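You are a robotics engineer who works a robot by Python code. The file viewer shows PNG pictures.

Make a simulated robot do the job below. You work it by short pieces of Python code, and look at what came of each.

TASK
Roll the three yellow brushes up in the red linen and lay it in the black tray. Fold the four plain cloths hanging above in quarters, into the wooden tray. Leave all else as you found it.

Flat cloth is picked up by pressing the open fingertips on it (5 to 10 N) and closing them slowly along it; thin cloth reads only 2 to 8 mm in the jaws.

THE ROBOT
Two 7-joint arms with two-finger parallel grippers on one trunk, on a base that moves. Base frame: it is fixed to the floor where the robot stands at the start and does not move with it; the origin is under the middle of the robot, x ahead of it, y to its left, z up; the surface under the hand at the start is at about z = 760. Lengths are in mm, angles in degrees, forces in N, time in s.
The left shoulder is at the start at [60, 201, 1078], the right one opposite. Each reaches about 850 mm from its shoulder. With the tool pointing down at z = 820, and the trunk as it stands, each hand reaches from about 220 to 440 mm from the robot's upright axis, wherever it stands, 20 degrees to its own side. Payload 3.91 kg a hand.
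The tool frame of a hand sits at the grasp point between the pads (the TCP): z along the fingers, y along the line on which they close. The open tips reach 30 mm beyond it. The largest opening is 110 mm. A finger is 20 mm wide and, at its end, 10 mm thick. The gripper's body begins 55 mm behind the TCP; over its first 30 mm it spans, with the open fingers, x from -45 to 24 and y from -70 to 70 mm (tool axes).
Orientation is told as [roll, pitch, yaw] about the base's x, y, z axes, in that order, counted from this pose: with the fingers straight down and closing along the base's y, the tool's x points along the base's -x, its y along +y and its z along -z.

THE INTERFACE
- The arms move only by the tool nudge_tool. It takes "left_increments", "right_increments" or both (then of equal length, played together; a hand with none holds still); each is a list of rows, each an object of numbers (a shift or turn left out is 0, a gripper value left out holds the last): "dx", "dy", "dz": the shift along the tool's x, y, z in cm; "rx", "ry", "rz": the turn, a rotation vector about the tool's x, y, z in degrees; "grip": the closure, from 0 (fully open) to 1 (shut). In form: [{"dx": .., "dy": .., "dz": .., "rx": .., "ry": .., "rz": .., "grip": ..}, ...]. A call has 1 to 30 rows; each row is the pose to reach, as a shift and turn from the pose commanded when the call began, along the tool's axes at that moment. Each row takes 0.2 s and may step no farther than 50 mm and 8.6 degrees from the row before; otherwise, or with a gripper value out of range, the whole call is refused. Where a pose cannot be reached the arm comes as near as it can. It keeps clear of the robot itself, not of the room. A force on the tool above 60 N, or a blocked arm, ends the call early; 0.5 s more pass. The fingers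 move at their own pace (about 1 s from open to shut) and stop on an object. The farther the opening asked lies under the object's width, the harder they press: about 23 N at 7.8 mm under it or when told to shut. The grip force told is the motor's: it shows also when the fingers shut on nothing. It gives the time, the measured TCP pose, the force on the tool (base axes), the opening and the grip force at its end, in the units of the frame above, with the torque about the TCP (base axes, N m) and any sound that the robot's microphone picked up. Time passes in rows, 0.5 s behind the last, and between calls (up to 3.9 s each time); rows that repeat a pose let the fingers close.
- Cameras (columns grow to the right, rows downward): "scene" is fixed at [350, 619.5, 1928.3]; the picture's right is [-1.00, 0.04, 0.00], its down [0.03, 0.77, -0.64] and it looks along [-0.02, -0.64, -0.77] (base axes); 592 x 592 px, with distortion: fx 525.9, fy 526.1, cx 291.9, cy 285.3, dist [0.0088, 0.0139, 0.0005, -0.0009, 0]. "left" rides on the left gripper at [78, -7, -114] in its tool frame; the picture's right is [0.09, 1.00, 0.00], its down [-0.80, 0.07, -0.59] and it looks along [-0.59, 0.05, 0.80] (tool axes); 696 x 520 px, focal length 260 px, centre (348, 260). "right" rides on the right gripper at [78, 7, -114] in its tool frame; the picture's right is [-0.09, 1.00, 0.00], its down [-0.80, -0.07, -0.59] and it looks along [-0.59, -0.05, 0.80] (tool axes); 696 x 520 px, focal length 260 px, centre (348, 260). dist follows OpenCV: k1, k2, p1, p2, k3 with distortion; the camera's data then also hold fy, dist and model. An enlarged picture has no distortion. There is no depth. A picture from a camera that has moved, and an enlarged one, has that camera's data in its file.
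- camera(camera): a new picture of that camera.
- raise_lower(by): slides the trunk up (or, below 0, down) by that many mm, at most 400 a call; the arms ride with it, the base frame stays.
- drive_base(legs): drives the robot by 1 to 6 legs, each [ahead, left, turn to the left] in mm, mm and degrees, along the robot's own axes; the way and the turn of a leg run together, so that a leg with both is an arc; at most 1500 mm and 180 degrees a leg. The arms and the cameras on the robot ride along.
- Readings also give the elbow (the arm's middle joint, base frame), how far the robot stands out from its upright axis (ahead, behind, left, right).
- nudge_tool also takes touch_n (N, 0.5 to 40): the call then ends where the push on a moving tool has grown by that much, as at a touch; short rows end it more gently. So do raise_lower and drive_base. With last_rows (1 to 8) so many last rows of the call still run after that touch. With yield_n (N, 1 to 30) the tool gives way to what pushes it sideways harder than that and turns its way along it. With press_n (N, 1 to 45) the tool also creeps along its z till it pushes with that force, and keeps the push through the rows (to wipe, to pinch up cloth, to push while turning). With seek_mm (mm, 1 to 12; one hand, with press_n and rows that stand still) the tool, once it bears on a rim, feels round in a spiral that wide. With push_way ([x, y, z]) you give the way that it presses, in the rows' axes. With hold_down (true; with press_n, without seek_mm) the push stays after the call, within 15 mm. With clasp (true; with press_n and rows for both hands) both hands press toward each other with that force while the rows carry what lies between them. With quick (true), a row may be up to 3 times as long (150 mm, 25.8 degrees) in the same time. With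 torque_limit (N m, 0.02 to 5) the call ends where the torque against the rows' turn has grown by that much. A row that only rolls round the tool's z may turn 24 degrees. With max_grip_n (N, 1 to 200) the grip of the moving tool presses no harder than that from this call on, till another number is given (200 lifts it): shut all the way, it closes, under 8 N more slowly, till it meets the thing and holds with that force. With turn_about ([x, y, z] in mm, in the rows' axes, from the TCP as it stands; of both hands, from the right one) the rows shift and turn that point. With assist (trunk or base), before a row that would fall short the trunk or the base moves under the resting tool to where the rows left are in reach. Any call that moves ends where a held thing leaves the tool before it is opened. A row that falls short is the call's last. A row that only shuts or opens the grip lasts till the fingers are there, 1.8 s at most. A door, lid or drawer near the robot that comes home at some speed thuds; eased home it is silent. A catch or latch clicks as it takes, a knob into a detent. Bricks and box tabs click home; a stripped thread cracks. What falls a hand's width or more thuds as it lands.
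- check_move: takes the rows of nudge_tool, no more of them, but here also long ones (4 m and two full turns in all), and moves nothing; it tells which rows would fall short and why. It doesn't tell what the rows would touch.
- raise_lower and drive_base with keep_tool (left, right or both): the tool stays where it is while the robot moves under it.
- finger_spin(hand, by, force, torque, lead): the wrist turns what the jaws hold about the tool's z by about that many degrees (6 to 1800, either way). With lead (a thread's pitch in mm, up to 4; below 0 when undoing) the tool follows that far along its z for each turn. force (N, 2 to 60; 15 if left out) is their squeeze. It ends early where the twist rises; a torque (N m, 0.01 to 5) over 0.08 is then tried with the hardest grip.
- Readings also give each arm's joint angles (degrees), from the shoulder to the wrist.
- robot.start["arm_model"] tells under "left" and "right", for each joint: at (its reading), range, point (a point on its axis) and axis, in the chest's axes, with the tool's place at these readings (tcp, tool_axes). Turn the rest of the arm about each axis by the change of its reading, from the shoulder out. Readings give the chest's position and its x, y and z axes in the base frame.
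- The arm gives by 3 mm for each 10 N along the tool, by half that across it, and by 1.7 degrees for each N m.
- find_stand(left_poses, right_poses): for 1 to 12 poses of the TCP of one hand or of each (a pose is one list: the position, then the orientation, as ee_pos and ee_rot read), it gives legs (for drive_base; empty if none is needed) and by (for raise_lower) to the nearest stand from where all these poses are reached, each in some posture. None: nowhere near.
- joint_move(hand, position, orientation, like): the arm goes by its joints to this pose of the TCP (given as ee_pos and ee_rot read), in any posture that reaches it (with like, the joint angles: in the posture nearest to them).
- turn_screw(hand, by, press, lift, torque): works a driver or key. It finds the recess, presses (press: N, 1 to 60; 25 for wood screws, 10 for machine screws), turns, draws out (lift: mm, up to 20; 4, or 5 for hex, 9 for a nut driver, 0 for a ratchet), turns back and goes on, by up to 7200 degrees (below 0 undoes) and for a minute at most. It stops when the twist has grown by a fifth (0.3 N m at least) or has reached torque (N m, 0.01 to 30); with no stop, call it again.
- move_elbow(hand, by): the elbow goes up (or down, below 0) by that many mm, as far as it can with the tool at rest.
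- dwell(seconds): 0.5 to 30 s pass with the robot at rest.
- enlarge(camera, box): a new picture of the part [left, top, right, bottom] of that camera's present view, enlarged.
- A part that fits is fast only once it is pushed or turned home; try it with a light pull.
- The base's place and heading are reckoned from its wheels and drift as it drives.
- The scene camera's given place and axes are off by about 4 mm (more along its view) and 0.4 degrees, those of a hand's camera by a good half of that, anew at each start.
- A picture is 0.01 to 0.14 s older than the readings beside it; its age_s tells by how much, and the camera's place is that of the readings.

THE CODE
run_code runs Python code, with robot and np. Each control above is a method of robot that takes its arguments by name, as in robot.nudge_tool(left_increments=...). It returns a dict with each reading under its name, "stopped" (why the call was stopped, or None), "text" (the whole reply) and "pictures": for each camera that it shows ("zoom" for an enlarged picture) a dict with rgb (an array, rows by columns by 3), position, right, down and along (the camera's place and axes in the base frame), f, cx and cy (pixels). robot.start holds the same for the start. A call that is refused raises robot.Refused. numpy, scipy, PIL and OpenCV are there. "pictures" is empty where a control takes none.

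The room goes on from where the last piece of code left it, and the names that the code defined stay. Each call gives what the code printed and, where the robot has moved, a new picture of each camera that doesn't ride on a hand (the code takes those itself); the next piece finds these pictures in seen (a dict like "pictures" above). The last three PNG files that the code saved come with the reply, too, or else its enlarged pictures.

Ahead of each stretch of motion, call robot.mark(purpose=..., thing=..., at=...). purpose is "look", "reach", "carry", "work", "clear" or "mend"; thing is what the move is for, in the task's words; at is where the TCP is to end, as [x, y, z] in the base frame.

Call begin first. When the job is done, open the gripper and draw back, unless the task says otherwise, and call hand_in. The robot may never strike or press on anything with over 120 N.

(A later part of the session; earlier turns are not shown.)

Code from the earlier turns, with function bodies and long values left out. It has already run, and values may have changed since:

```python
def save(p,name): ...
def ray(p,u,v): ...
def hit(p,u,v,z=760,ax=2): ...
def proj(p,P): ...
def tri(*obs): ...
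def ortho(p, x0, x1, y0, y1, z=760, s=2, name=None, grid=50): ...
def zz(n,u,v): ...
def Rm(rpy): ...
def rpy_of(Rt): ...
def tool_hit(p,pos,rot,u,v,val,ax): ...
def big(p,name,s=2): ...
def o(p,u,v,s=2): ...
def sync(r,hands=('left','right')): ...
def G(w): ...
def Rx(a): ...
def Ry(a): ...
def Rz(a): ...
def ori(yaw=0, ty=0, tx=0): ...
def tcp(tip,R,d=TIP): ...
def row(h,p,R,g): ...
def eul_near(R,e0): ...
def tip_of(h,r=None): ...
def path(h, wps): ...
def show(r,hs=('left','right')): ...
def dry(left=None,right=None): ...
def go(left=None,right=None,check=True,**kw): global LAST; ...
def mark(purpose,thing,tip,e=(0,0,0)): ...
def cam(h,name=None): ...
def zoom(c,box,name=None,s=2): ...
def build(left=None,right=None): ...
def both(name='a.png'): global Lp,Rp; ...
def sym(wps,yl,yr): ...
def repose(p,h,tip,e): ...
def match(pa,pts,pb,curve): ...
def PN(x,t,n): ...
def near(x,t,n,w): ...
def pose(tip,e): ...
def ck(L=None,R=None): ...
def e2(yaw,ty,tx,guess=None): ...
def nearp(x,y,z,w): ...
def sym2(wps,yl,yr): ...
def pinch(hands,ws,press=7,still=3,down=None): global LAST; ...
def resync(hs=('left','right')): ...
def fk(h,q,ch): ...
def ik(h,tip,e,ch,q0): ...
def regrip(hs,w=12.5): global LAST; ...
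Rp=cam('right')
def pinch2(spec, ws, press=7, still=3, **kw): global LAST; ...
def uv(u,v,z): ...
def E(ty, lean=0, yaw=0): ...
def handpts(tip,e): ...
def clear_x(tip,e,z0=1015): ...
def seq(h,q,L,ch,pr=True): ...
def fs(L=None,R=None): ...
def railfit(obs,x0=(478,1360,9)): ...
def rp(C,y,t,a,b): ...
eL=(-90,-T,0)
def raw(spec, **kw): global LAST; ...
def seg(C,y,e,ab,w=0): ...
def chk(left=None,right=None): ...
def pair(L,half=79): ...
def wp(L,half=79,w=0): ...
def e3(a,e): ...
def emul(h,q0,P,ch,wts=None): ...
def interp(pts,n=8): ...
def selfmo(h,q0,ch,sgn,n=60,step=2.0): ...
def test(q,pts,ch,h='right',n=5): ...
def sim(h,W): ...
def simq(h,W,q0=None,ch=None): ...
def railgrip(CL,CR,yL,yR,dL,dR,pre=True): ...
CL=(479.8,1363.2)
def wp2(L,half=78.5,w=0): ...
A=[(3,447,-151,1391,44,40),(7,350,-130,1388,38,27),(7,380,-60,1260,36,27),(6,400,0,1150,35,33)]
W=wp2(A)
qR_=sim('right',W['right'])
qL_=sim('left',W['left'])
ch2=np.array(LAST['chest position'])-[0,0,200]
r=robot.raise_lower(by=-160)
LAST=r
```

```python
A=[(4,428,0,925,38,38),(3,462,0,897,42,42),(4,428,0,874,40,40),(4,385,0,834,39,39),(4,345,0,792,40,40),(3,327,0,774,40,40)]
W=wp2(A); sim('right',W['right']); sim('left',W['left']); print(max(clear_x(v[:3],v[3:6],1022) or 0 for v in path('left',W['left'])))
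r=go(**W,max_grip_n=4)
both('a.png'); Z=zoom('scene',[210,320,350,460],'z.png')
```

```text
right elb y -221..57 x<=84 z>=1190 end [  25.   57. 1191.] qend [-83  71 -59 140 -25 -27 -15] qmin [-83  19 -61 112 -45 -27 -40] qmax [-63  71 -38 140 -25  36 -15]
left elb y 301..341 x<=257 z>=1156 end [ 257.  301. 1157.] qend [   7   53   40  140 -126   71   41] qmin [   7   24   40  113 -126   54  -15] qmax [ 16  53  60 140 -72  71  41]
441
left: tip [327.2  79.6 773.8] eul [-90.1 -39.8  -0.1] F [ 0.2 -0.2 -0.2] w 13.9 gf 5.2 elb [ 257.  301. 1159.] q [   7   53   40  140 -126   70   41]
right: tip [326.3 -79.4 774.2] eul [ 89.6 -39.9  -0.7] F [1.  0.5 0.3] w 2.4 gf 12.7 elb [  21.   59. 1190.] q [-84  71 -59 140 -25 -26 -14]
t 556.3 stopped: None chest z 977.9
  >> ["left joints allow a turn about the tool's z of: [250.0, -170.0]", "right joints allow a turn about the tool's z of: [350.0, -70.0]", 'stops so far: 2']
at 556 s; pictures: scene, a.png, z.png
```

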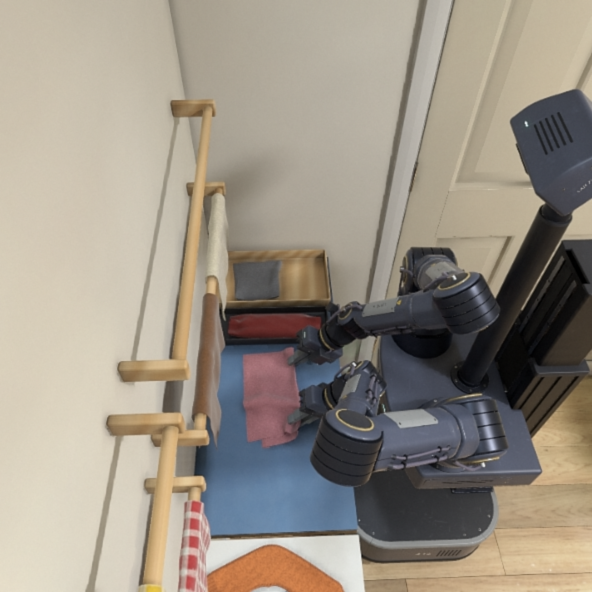

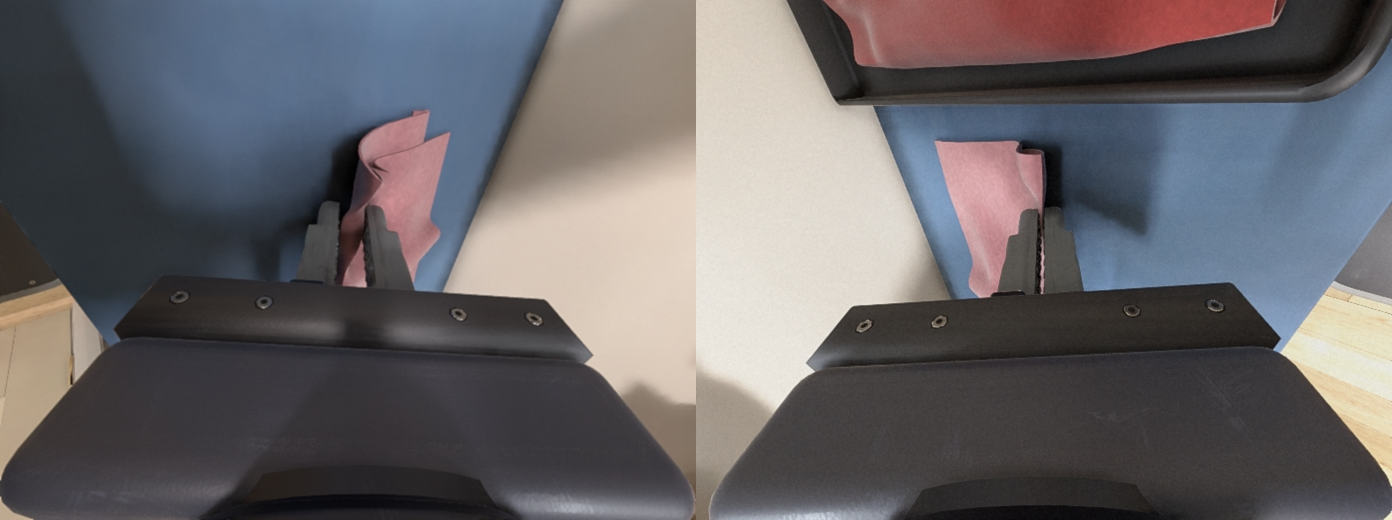

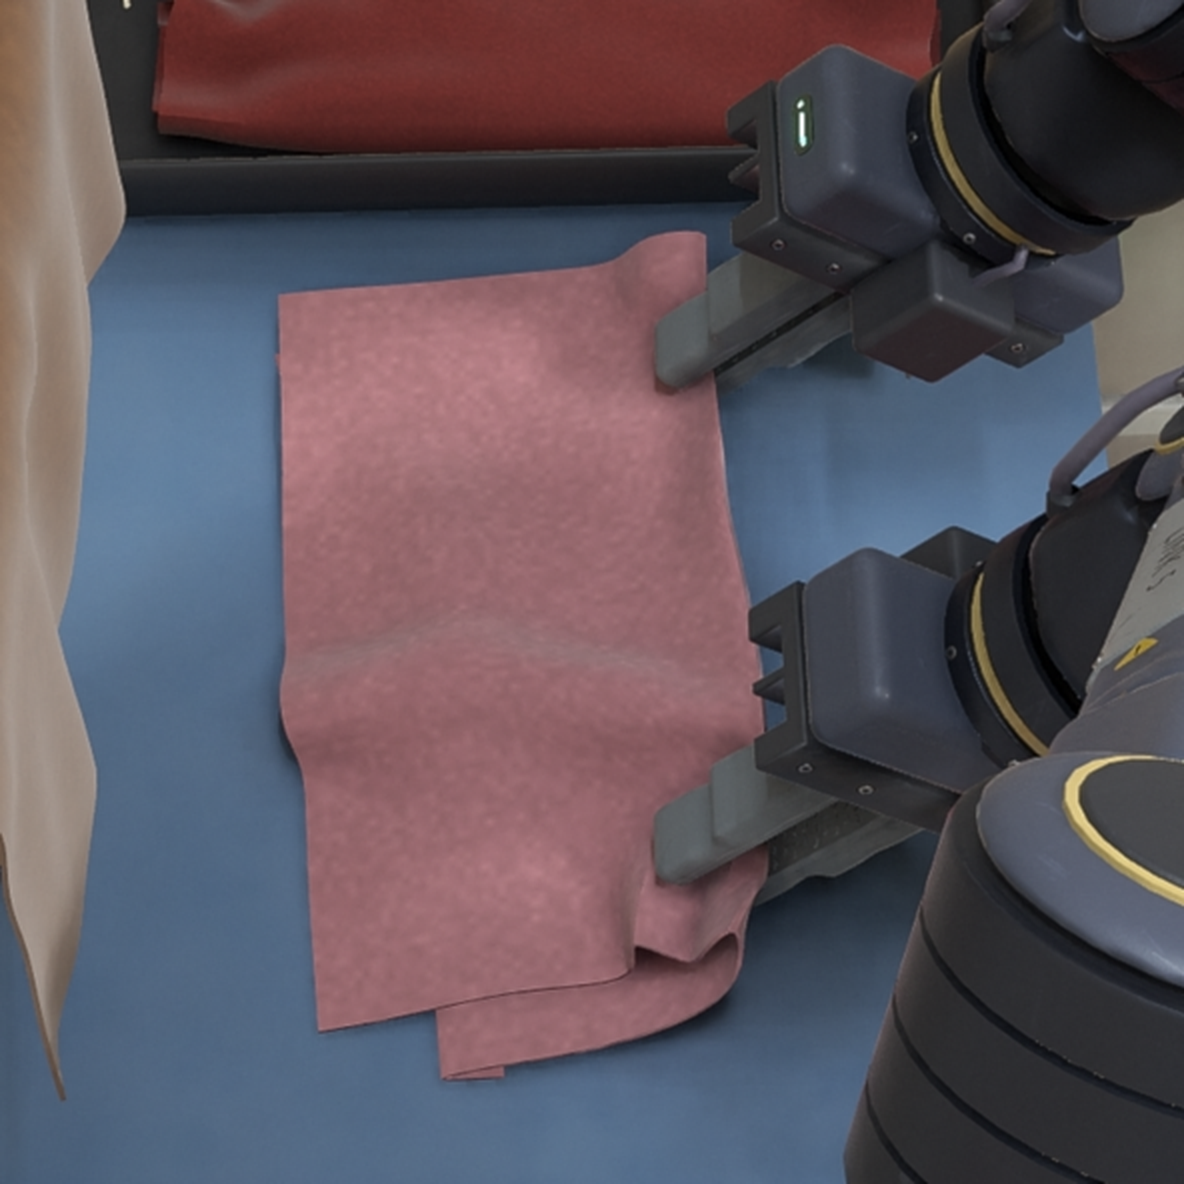

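```python
WL=[(3,(326,79,778),(-90,-40,0),26),(3,(310,82,799),(-90,-39,0),26),(8,(335,190,880),(-90,-35,0),34),(8,(365,215,1020),(-90,-40,0),44)]
WR=[(3,(326,-79,777),(90,-40,0),16),(3,(310,-79,798),(90,-39,0),18),(8,(320,-55,825),(50,-20,0),45),(8,(330,-2,800),(0,0,0),78)]
sim('right',WR); sim('left',WL)
mark('reach','pink cloth',(330,-2,763),(0,0,0))
r=go(left=WL,right=WR)
both('a.png'); ortho(Rp,260,480,-170,170,z=764,s=3,grid=25,name='o.png'); Z=zoom('scene',[220,335,330,460],'z.png')
```

```text
right elb y -134..58 x<=133 z>=1189 end [ 133.  -88. 1261.] qend [-55  48 -32 104   8  43  24] qmin [-88  35 -62 104 -33 -27 -14] qmax [-55  71 -31 142   8  43  24]
left elb y 275..361 x<=256 z>=1158 end [ -75.  275. 1302.] qend [ 33 -13  41 122 -26  32 -69] qmin [   7  -13   40  122 -126   25  -69] qmax [ 41  53  52 143 -26  71  41]
left: tip [ 364.6  215.4 1020.7] eul [-90.  -40.1   0.1] F [ 0.   0.  -0.1] w 43.2 gf 0.0 elb [ -77.  280. 1300.] q [ 28 -13  37 122 -28  33 -67]
right: tip [329.5  -2.4 799.5] eul [-0.5 -0.1 -0.4] F [0.4 0.  0.4] w 78.5 gf 0.1 elb [ 129.  -84. 1261.] q [-56  48 -33 104   9  44  23]
t 561.1 stopped: None chest z 977.7
  >> ["left joints allow a turn about the tool's z of: [110.0, -220.0]", "right joints allow a turn about the tool's z of: [190.0, -250.0]", 'stops so far: 2']
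at 561 s; pictures: scene, a.png, o.png, z.png
```

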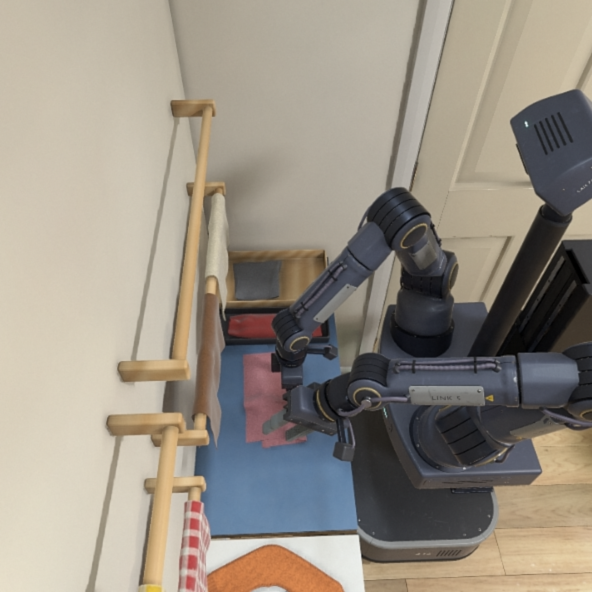

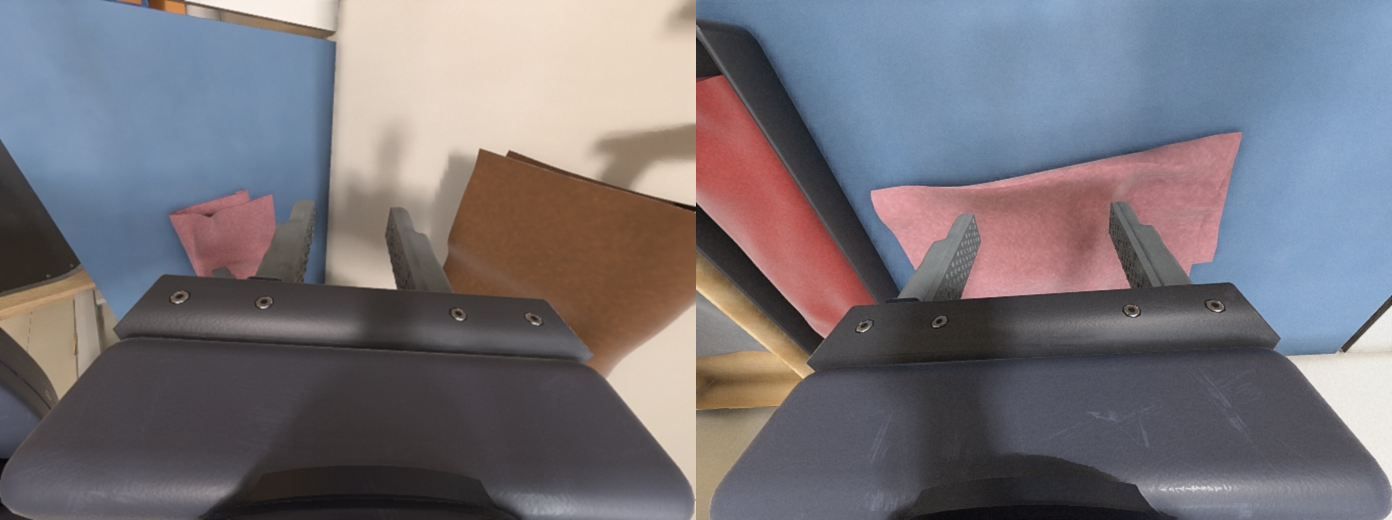

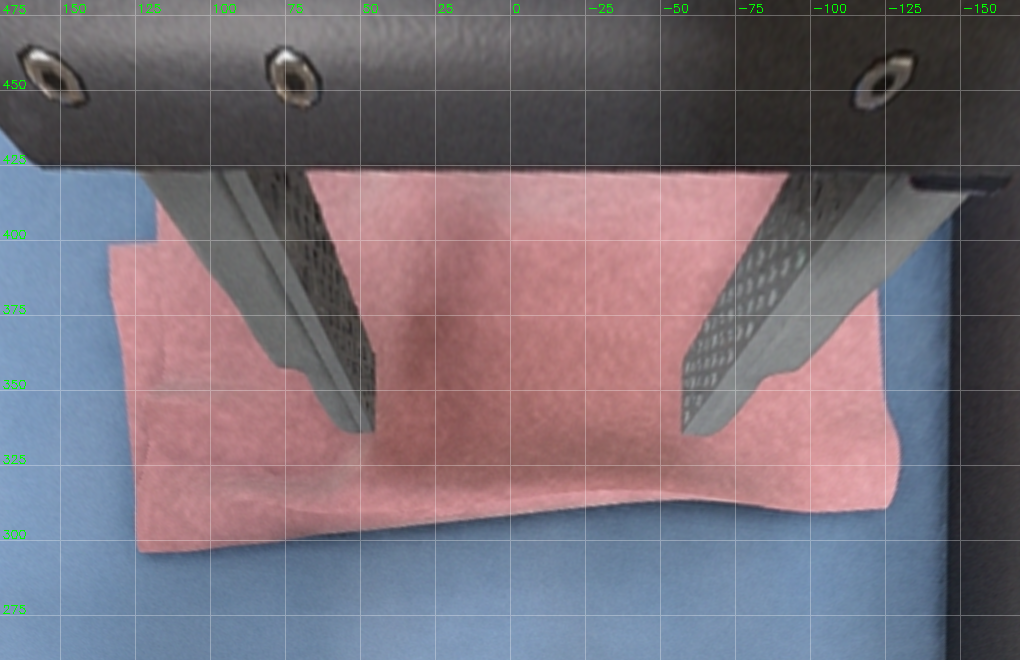

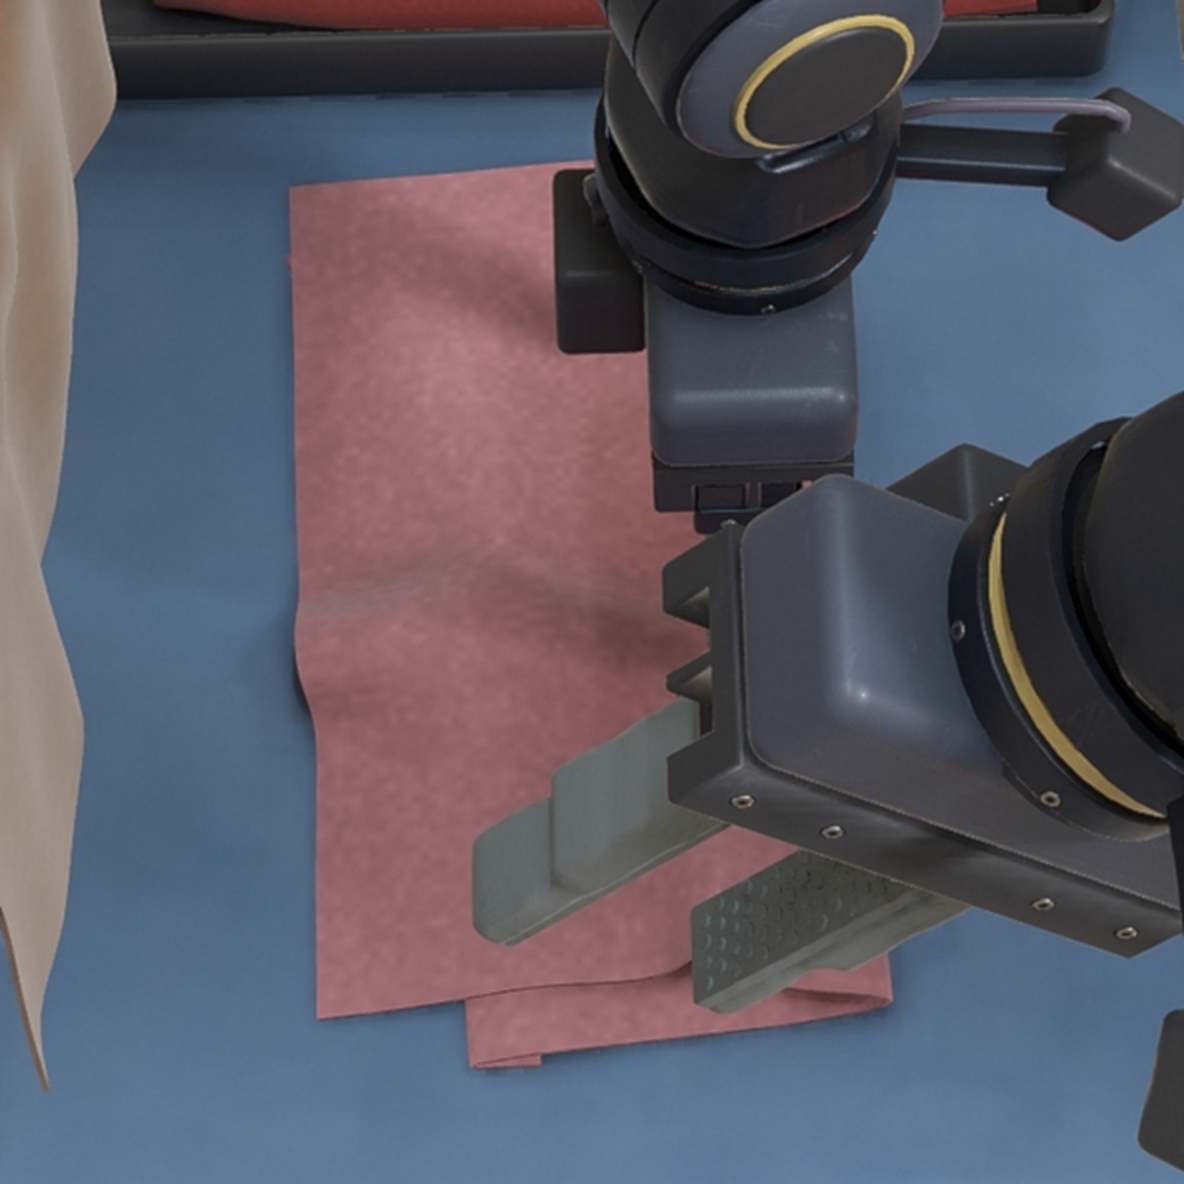

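```python
mark('work','pink cloth',(321,0,763),(4,0,0))
r=go(right=[(5,(321,0.5,766),(4,0,0),78)])
r=pinch2({'right':(0,0,0)},[72,65,58,51,44,37,30,24,18,14,14],press=7,still=3,max_grip_n=200)
both('a.png'); Z=zoom('scene',[220,335,330,460],'z.png')
```

```text
right: tip [320.8   0.  766. ] eul [ 3.8  0.2 -0.5] F [ 0.5 -0.1  0.4] w 78.5 gf 0.1 elb [ 145.  -74. 1248.] q [-54  52 -30 106   9  38  20]
t 562.4 stopped: None chest z 977.7
  >> ["right joints allow a turn about the tool's z of: [190.0, -250.0]", 'stops so far: 2']
right: tip [320.6   1.3 762.3] eul [ 4.  -0.  -0.1] F [0.5 0.6 7. ] w 13.9 gf 2.0 elb [ 147.  -74. 1247.] q [-53  52 -29 107  10  37  20]
t 566.4 stopped: None chest z 977.8
  >> ['left_mean force: [0.06, 0.09, -0.03]', 'right_mean force: [0.43, 0.11, 6.19]', "right joints allow a turn about the tool's z of: [190.0, -250.0]", 'stops so far: 2']
at 566 s; pictures: scene, a.png, z.png
```

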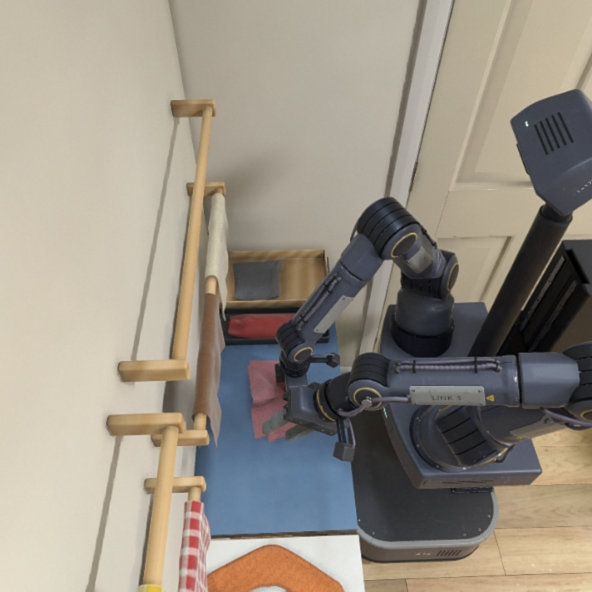

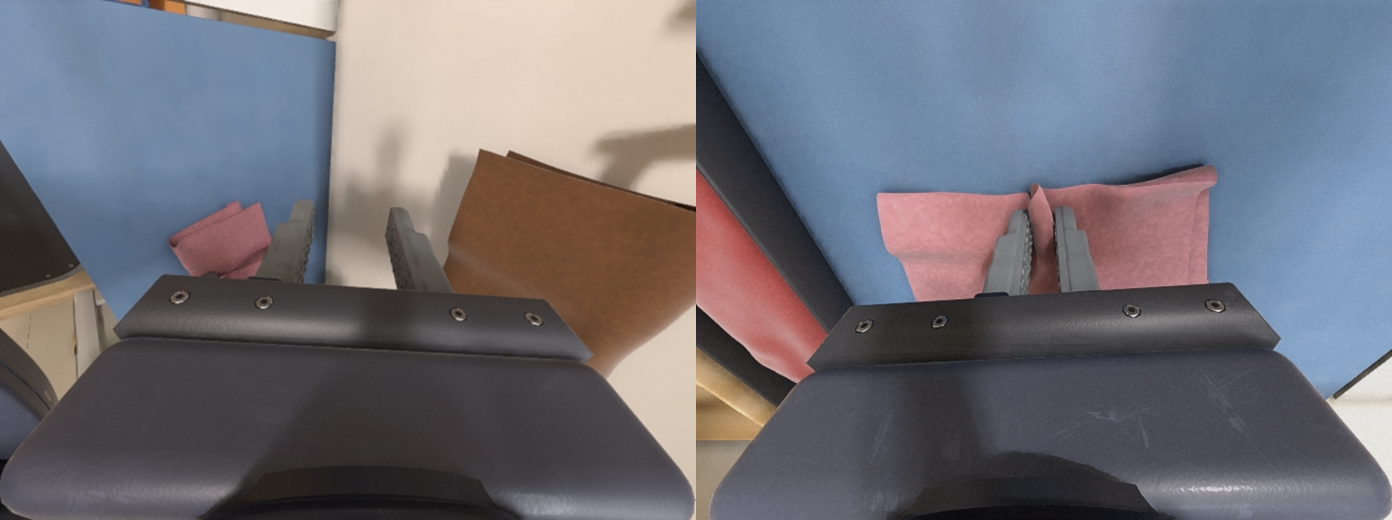

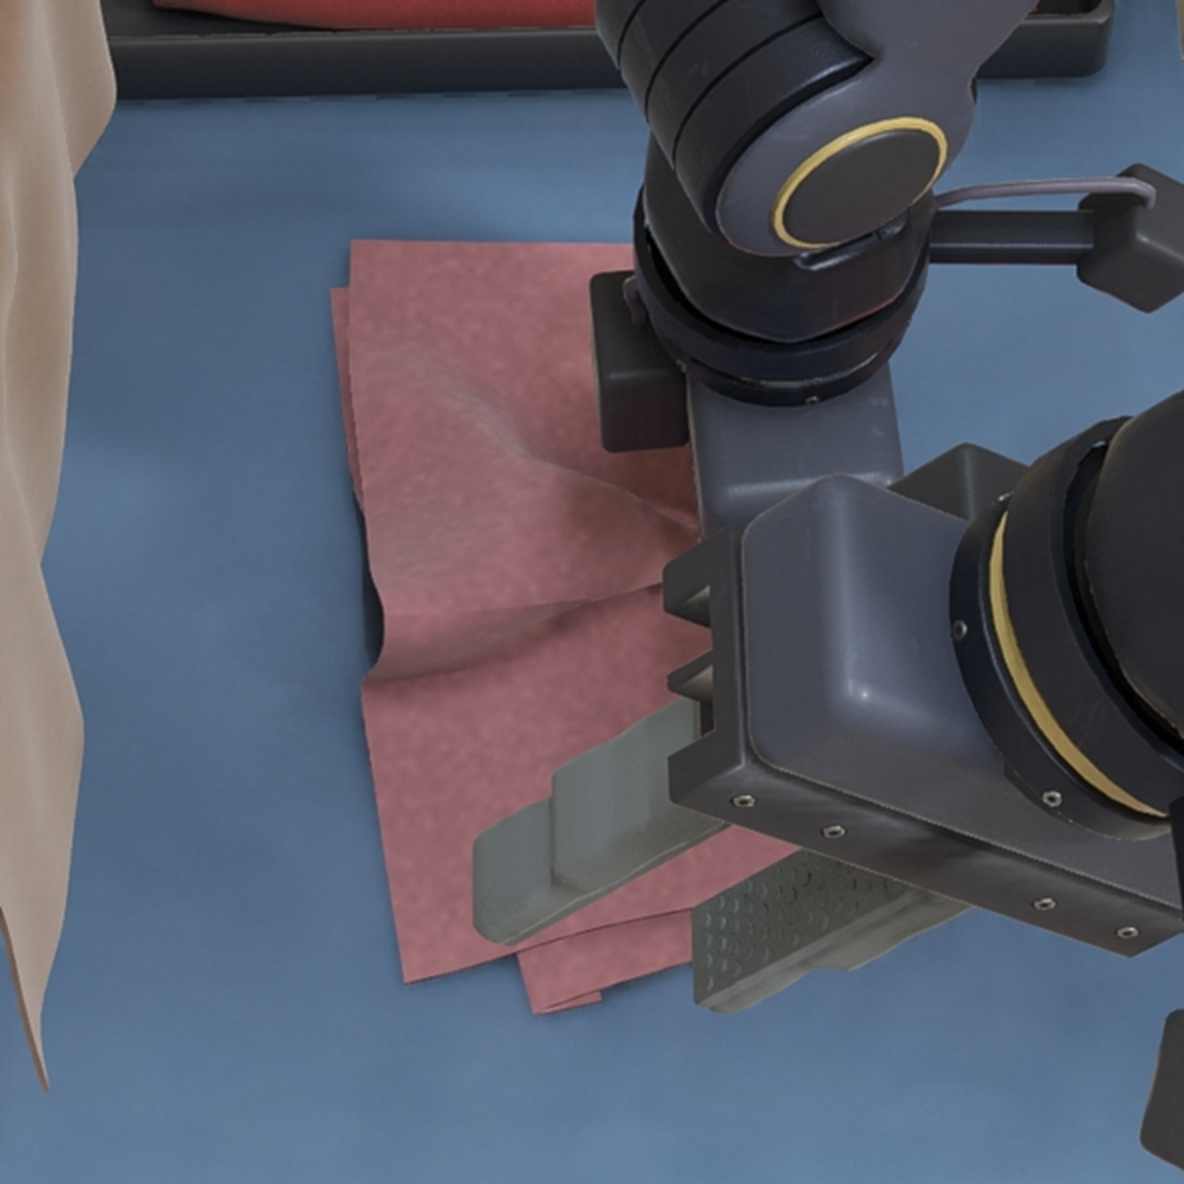

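```python
print([hit(*o(Z,u,v),z).round() for u,v,z in [(351,240,763),(331,289,761),(406,982,763),(535,1013,762),(530,456,768),(530,640,763),(385,620,778)]])
r=go(right=[(2,(322,0.5,768),(3,0,0),40),(6,(370,0,767),(3,0,0),60)])
resync(('right',))
ZR=zoom('right',[230,110,470,290],'zr.png'); Z=zoom('scene',[220,335,330,460],'z.png')
```

```text
[array([ 432., -101.,  763.]), array([437., -87., 761.]), array([416., 110., 763.]), array([384., 119., 762.]), array([384., -31., 768.]), array([385.,  20., 763.]), array([421.,  20., 778.])]
right: tip [370.1  -1.5 766.4] eul [ 2.8  0.1 -0.2] F [ 0.6 -0.2  0.3] w 59.8 gf 0.0 elb [ 172.  -76. 1232.] q [-48  55 -30  97   9  43  18]
t 568.4 stopped: None chest z 977.7
  >> ["right joints allow a turn about the tool's z of: [190.0, -240.0]", 'stops so far: 2']
at 568 s; pictures: scene, zr.png, z.png
```

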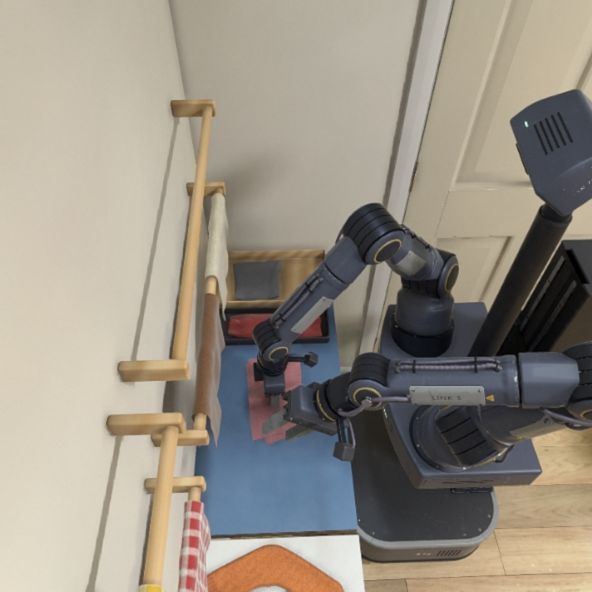

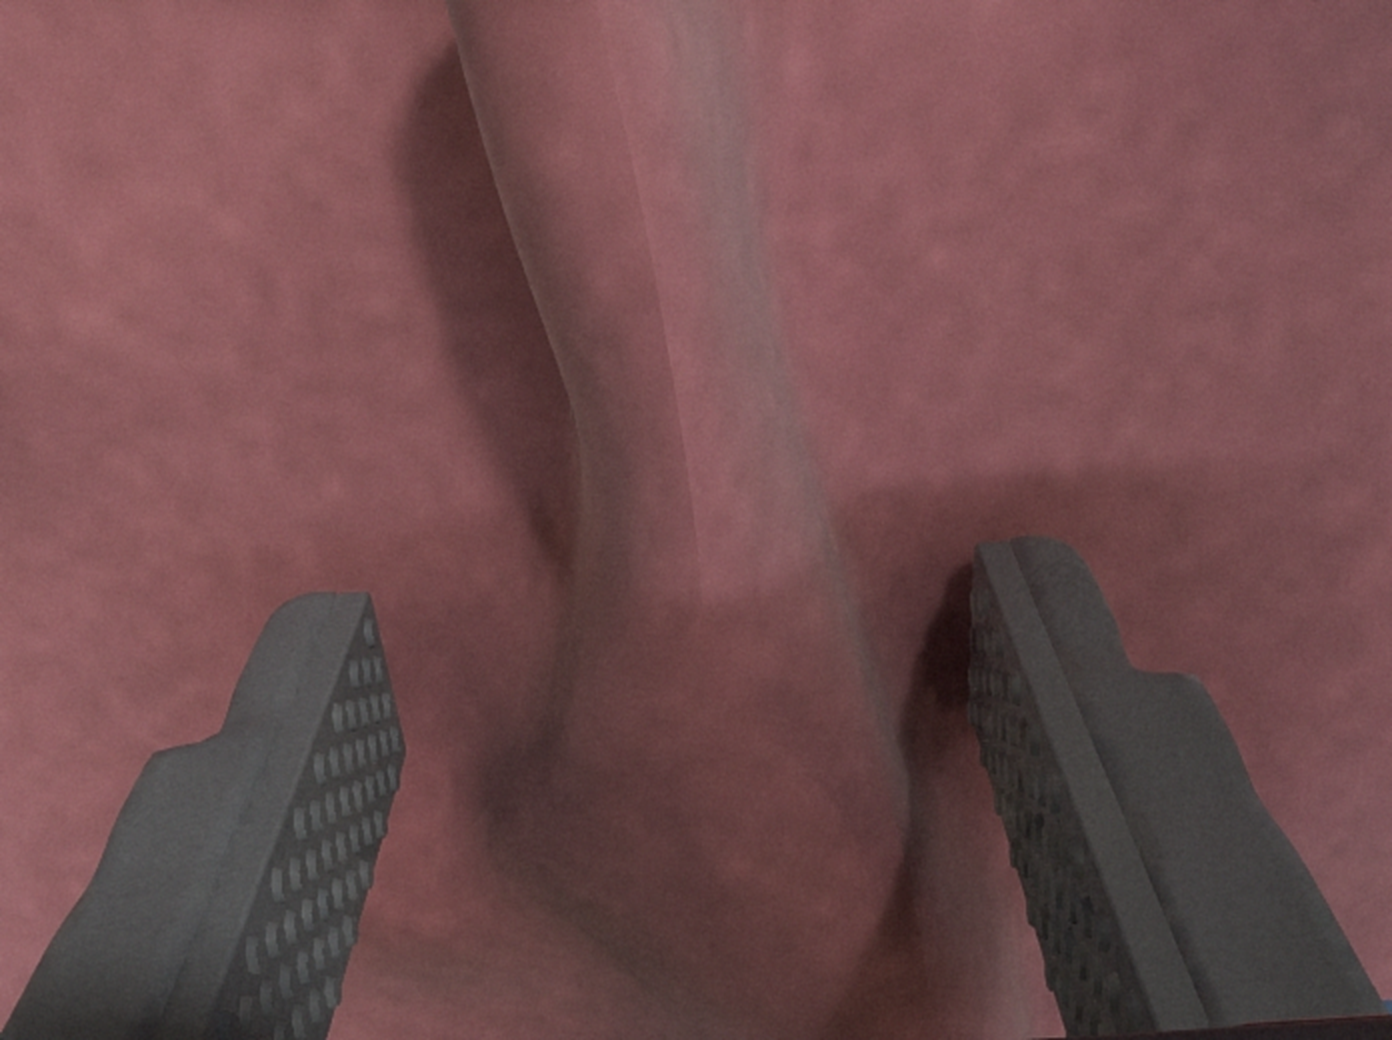

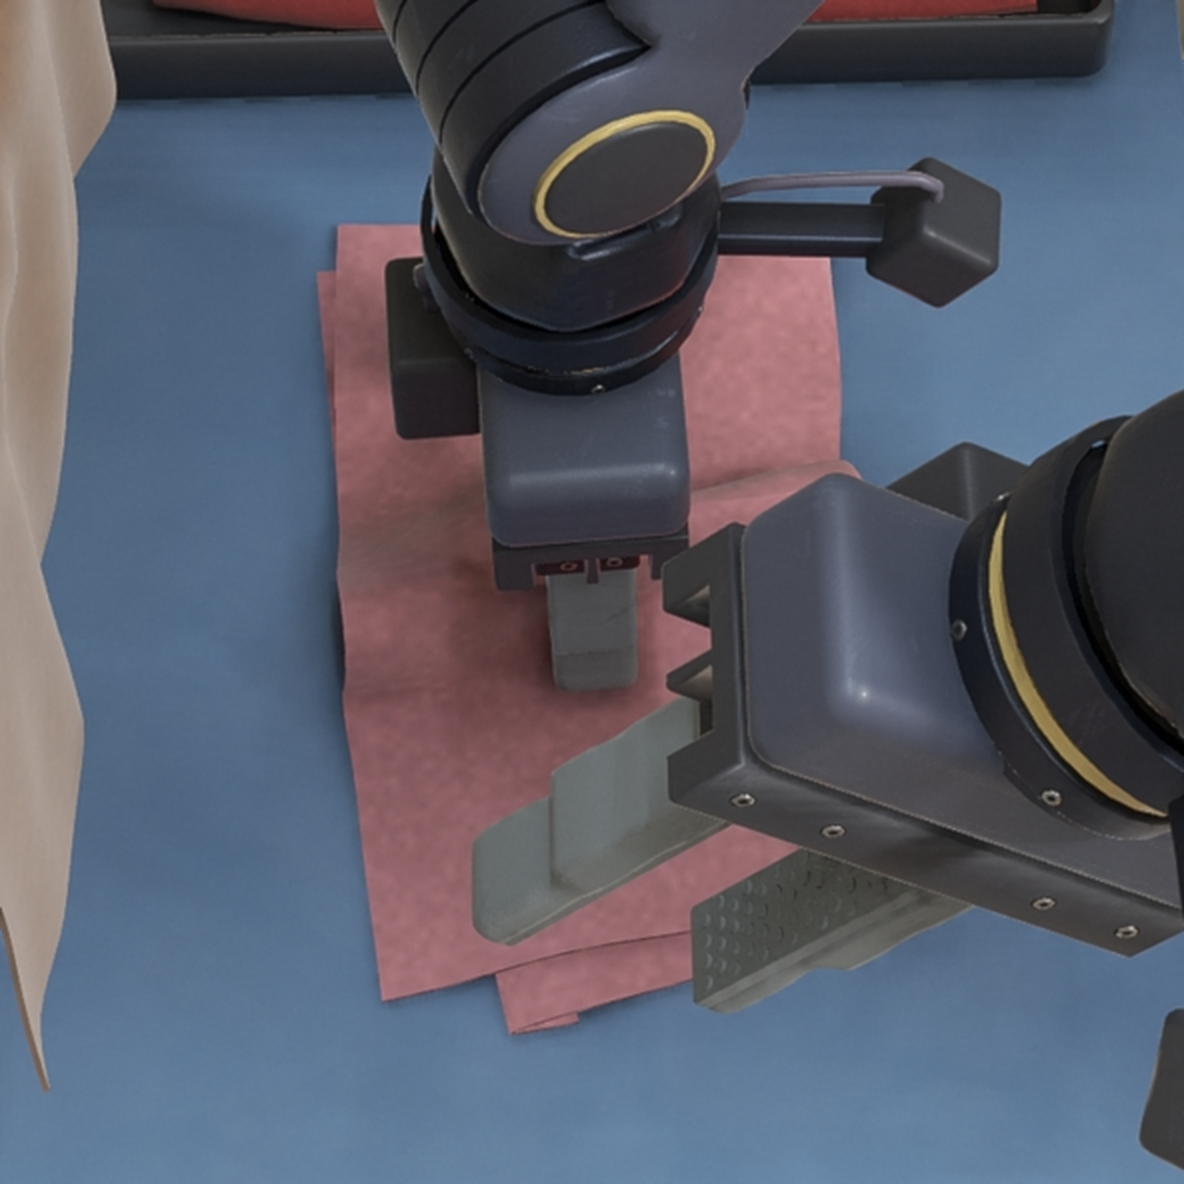

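```python
e=(3,0,0)
r=go(right=[(2,(370,1.5,764),e,52),(6,(370,1.5,763.6),e,14),(2,None,None,0),(7,(366,1,812),e,0)])
both('a.png'); Z=zoom('scene',[220,335,330,460],'z.png')
```

```text
right: tip [365.    1.2 812.6] eul [2.9 0.1 0.1] F [ 0.7 -0.2 -0.2] w 3.4 gf 23.0 elb [ 148.  -91. 1254.] q [-52  49 -31  97   7  49  20]
t 573.6 stopped: None chest z 977.7
  >> ["right joints allow a turn about the tool's z of: [190.0, -240.0]", 'stops so far: 2']
at 574 s; pictures: scene, a.png, z.png
```

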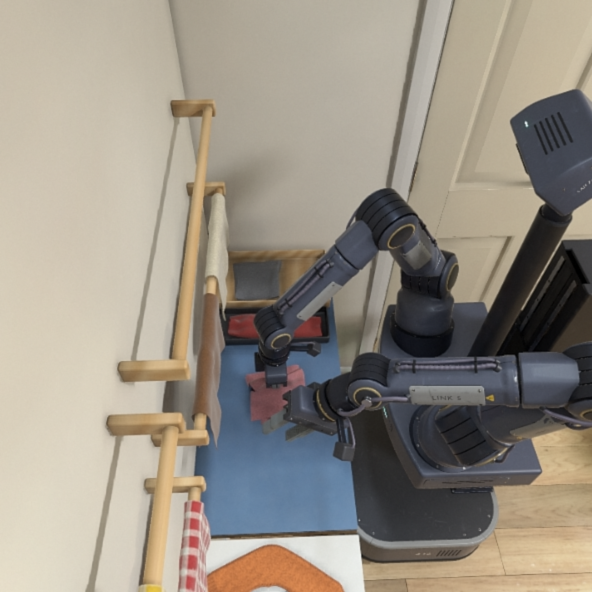

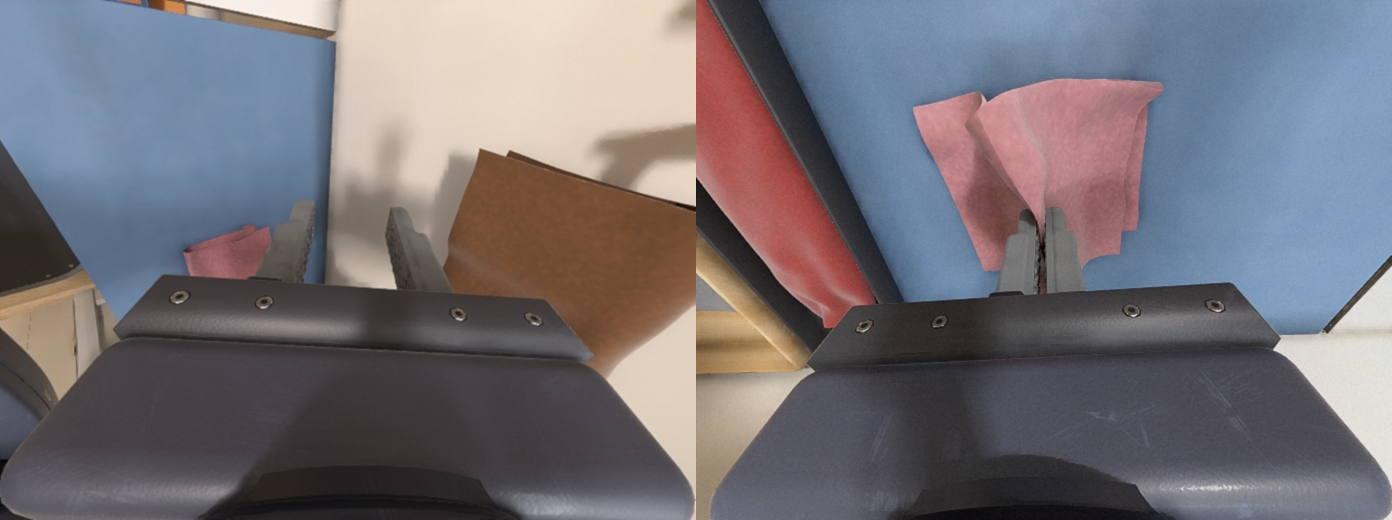

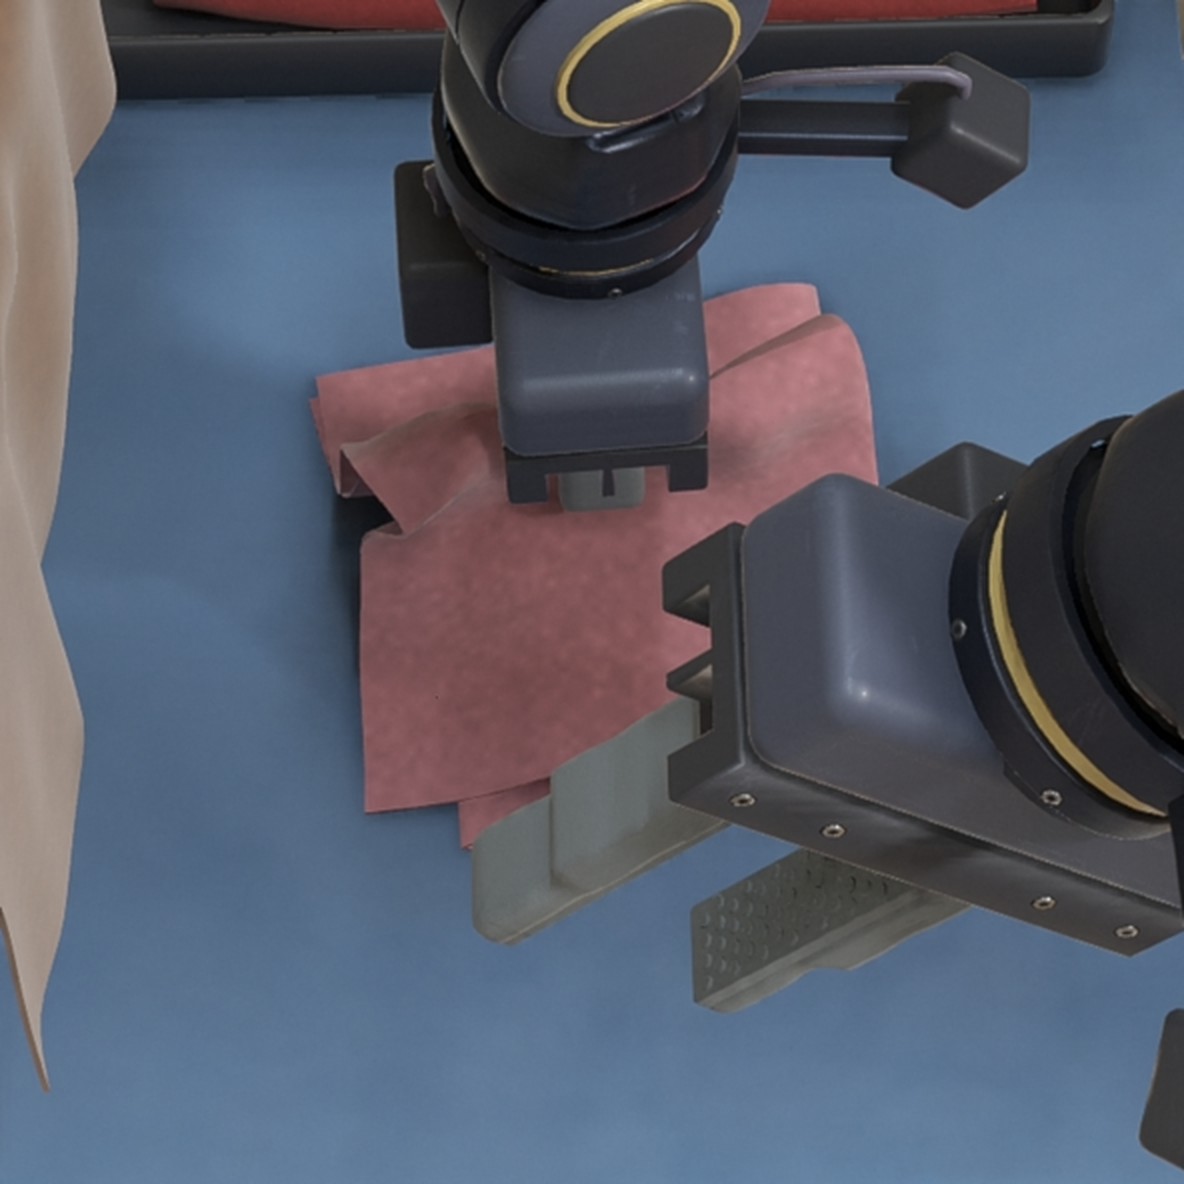

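```python
W1=[(6,(358,-15,905),(-3,-3,0),0),(9,(375,-180,925),(-50,-14,-5),0),(8,(450,-335,912),(-90,-25,-10),0)]
W2=[(4,(514,-367,892),(-90,-31,-11),0),(5,(478,-366,868),(-90,-33,-12),0),(5,(438,-366,831),(-90,-36,-13),0),(4,(411,-366,800),(-90,-40,-14),0),(3,(400,-366,787),(-90,-40,-14),0)]
sim('right',W1); sim('right',W1+W2+[(4,(380,-358,815),None,None)])
r=go(right=W1)
both('a.png'); Z=zoom('scene',[205,215,345,355],'z.png'); ZR=zoom('right',[220,30,470,280],'zr.png')
```

```text
right elb y -200..-93 x<=141 z>=1258 end [ 109. -200. 1294.] qend [-42  29 -65 104  10  30  65] qmin [-67  26 -69  96  -3  30  20] qmax [-42  48 -32 110  10  59  65]
right elb y -326..-93 x<=158 z>=1253 end [ 103. -316. 1275.] qend [  3  20 -23 132   7 -20  49] qmin [-67  20 -70  95  -3 -23  20] qmax [  8  48 -19 132  17  59  67]
right: tip [ 448.4 -336.4  912.6] eul [-90.2 -25.2 -10.1] F [0.8 0.  0. ] w 3.4 gf 23.1 elb [ 106. -201. 1295.] q [-43  28 -66 104  10  30  65]
t 578.5 stopped: None chest z 977.3
  >> ["right joints allow a turn about the tool's z of: [150.0, -280.0]", 'stops so far: 2']
at 580 s; pictures: scene, a.png, z.png, zr.png
```

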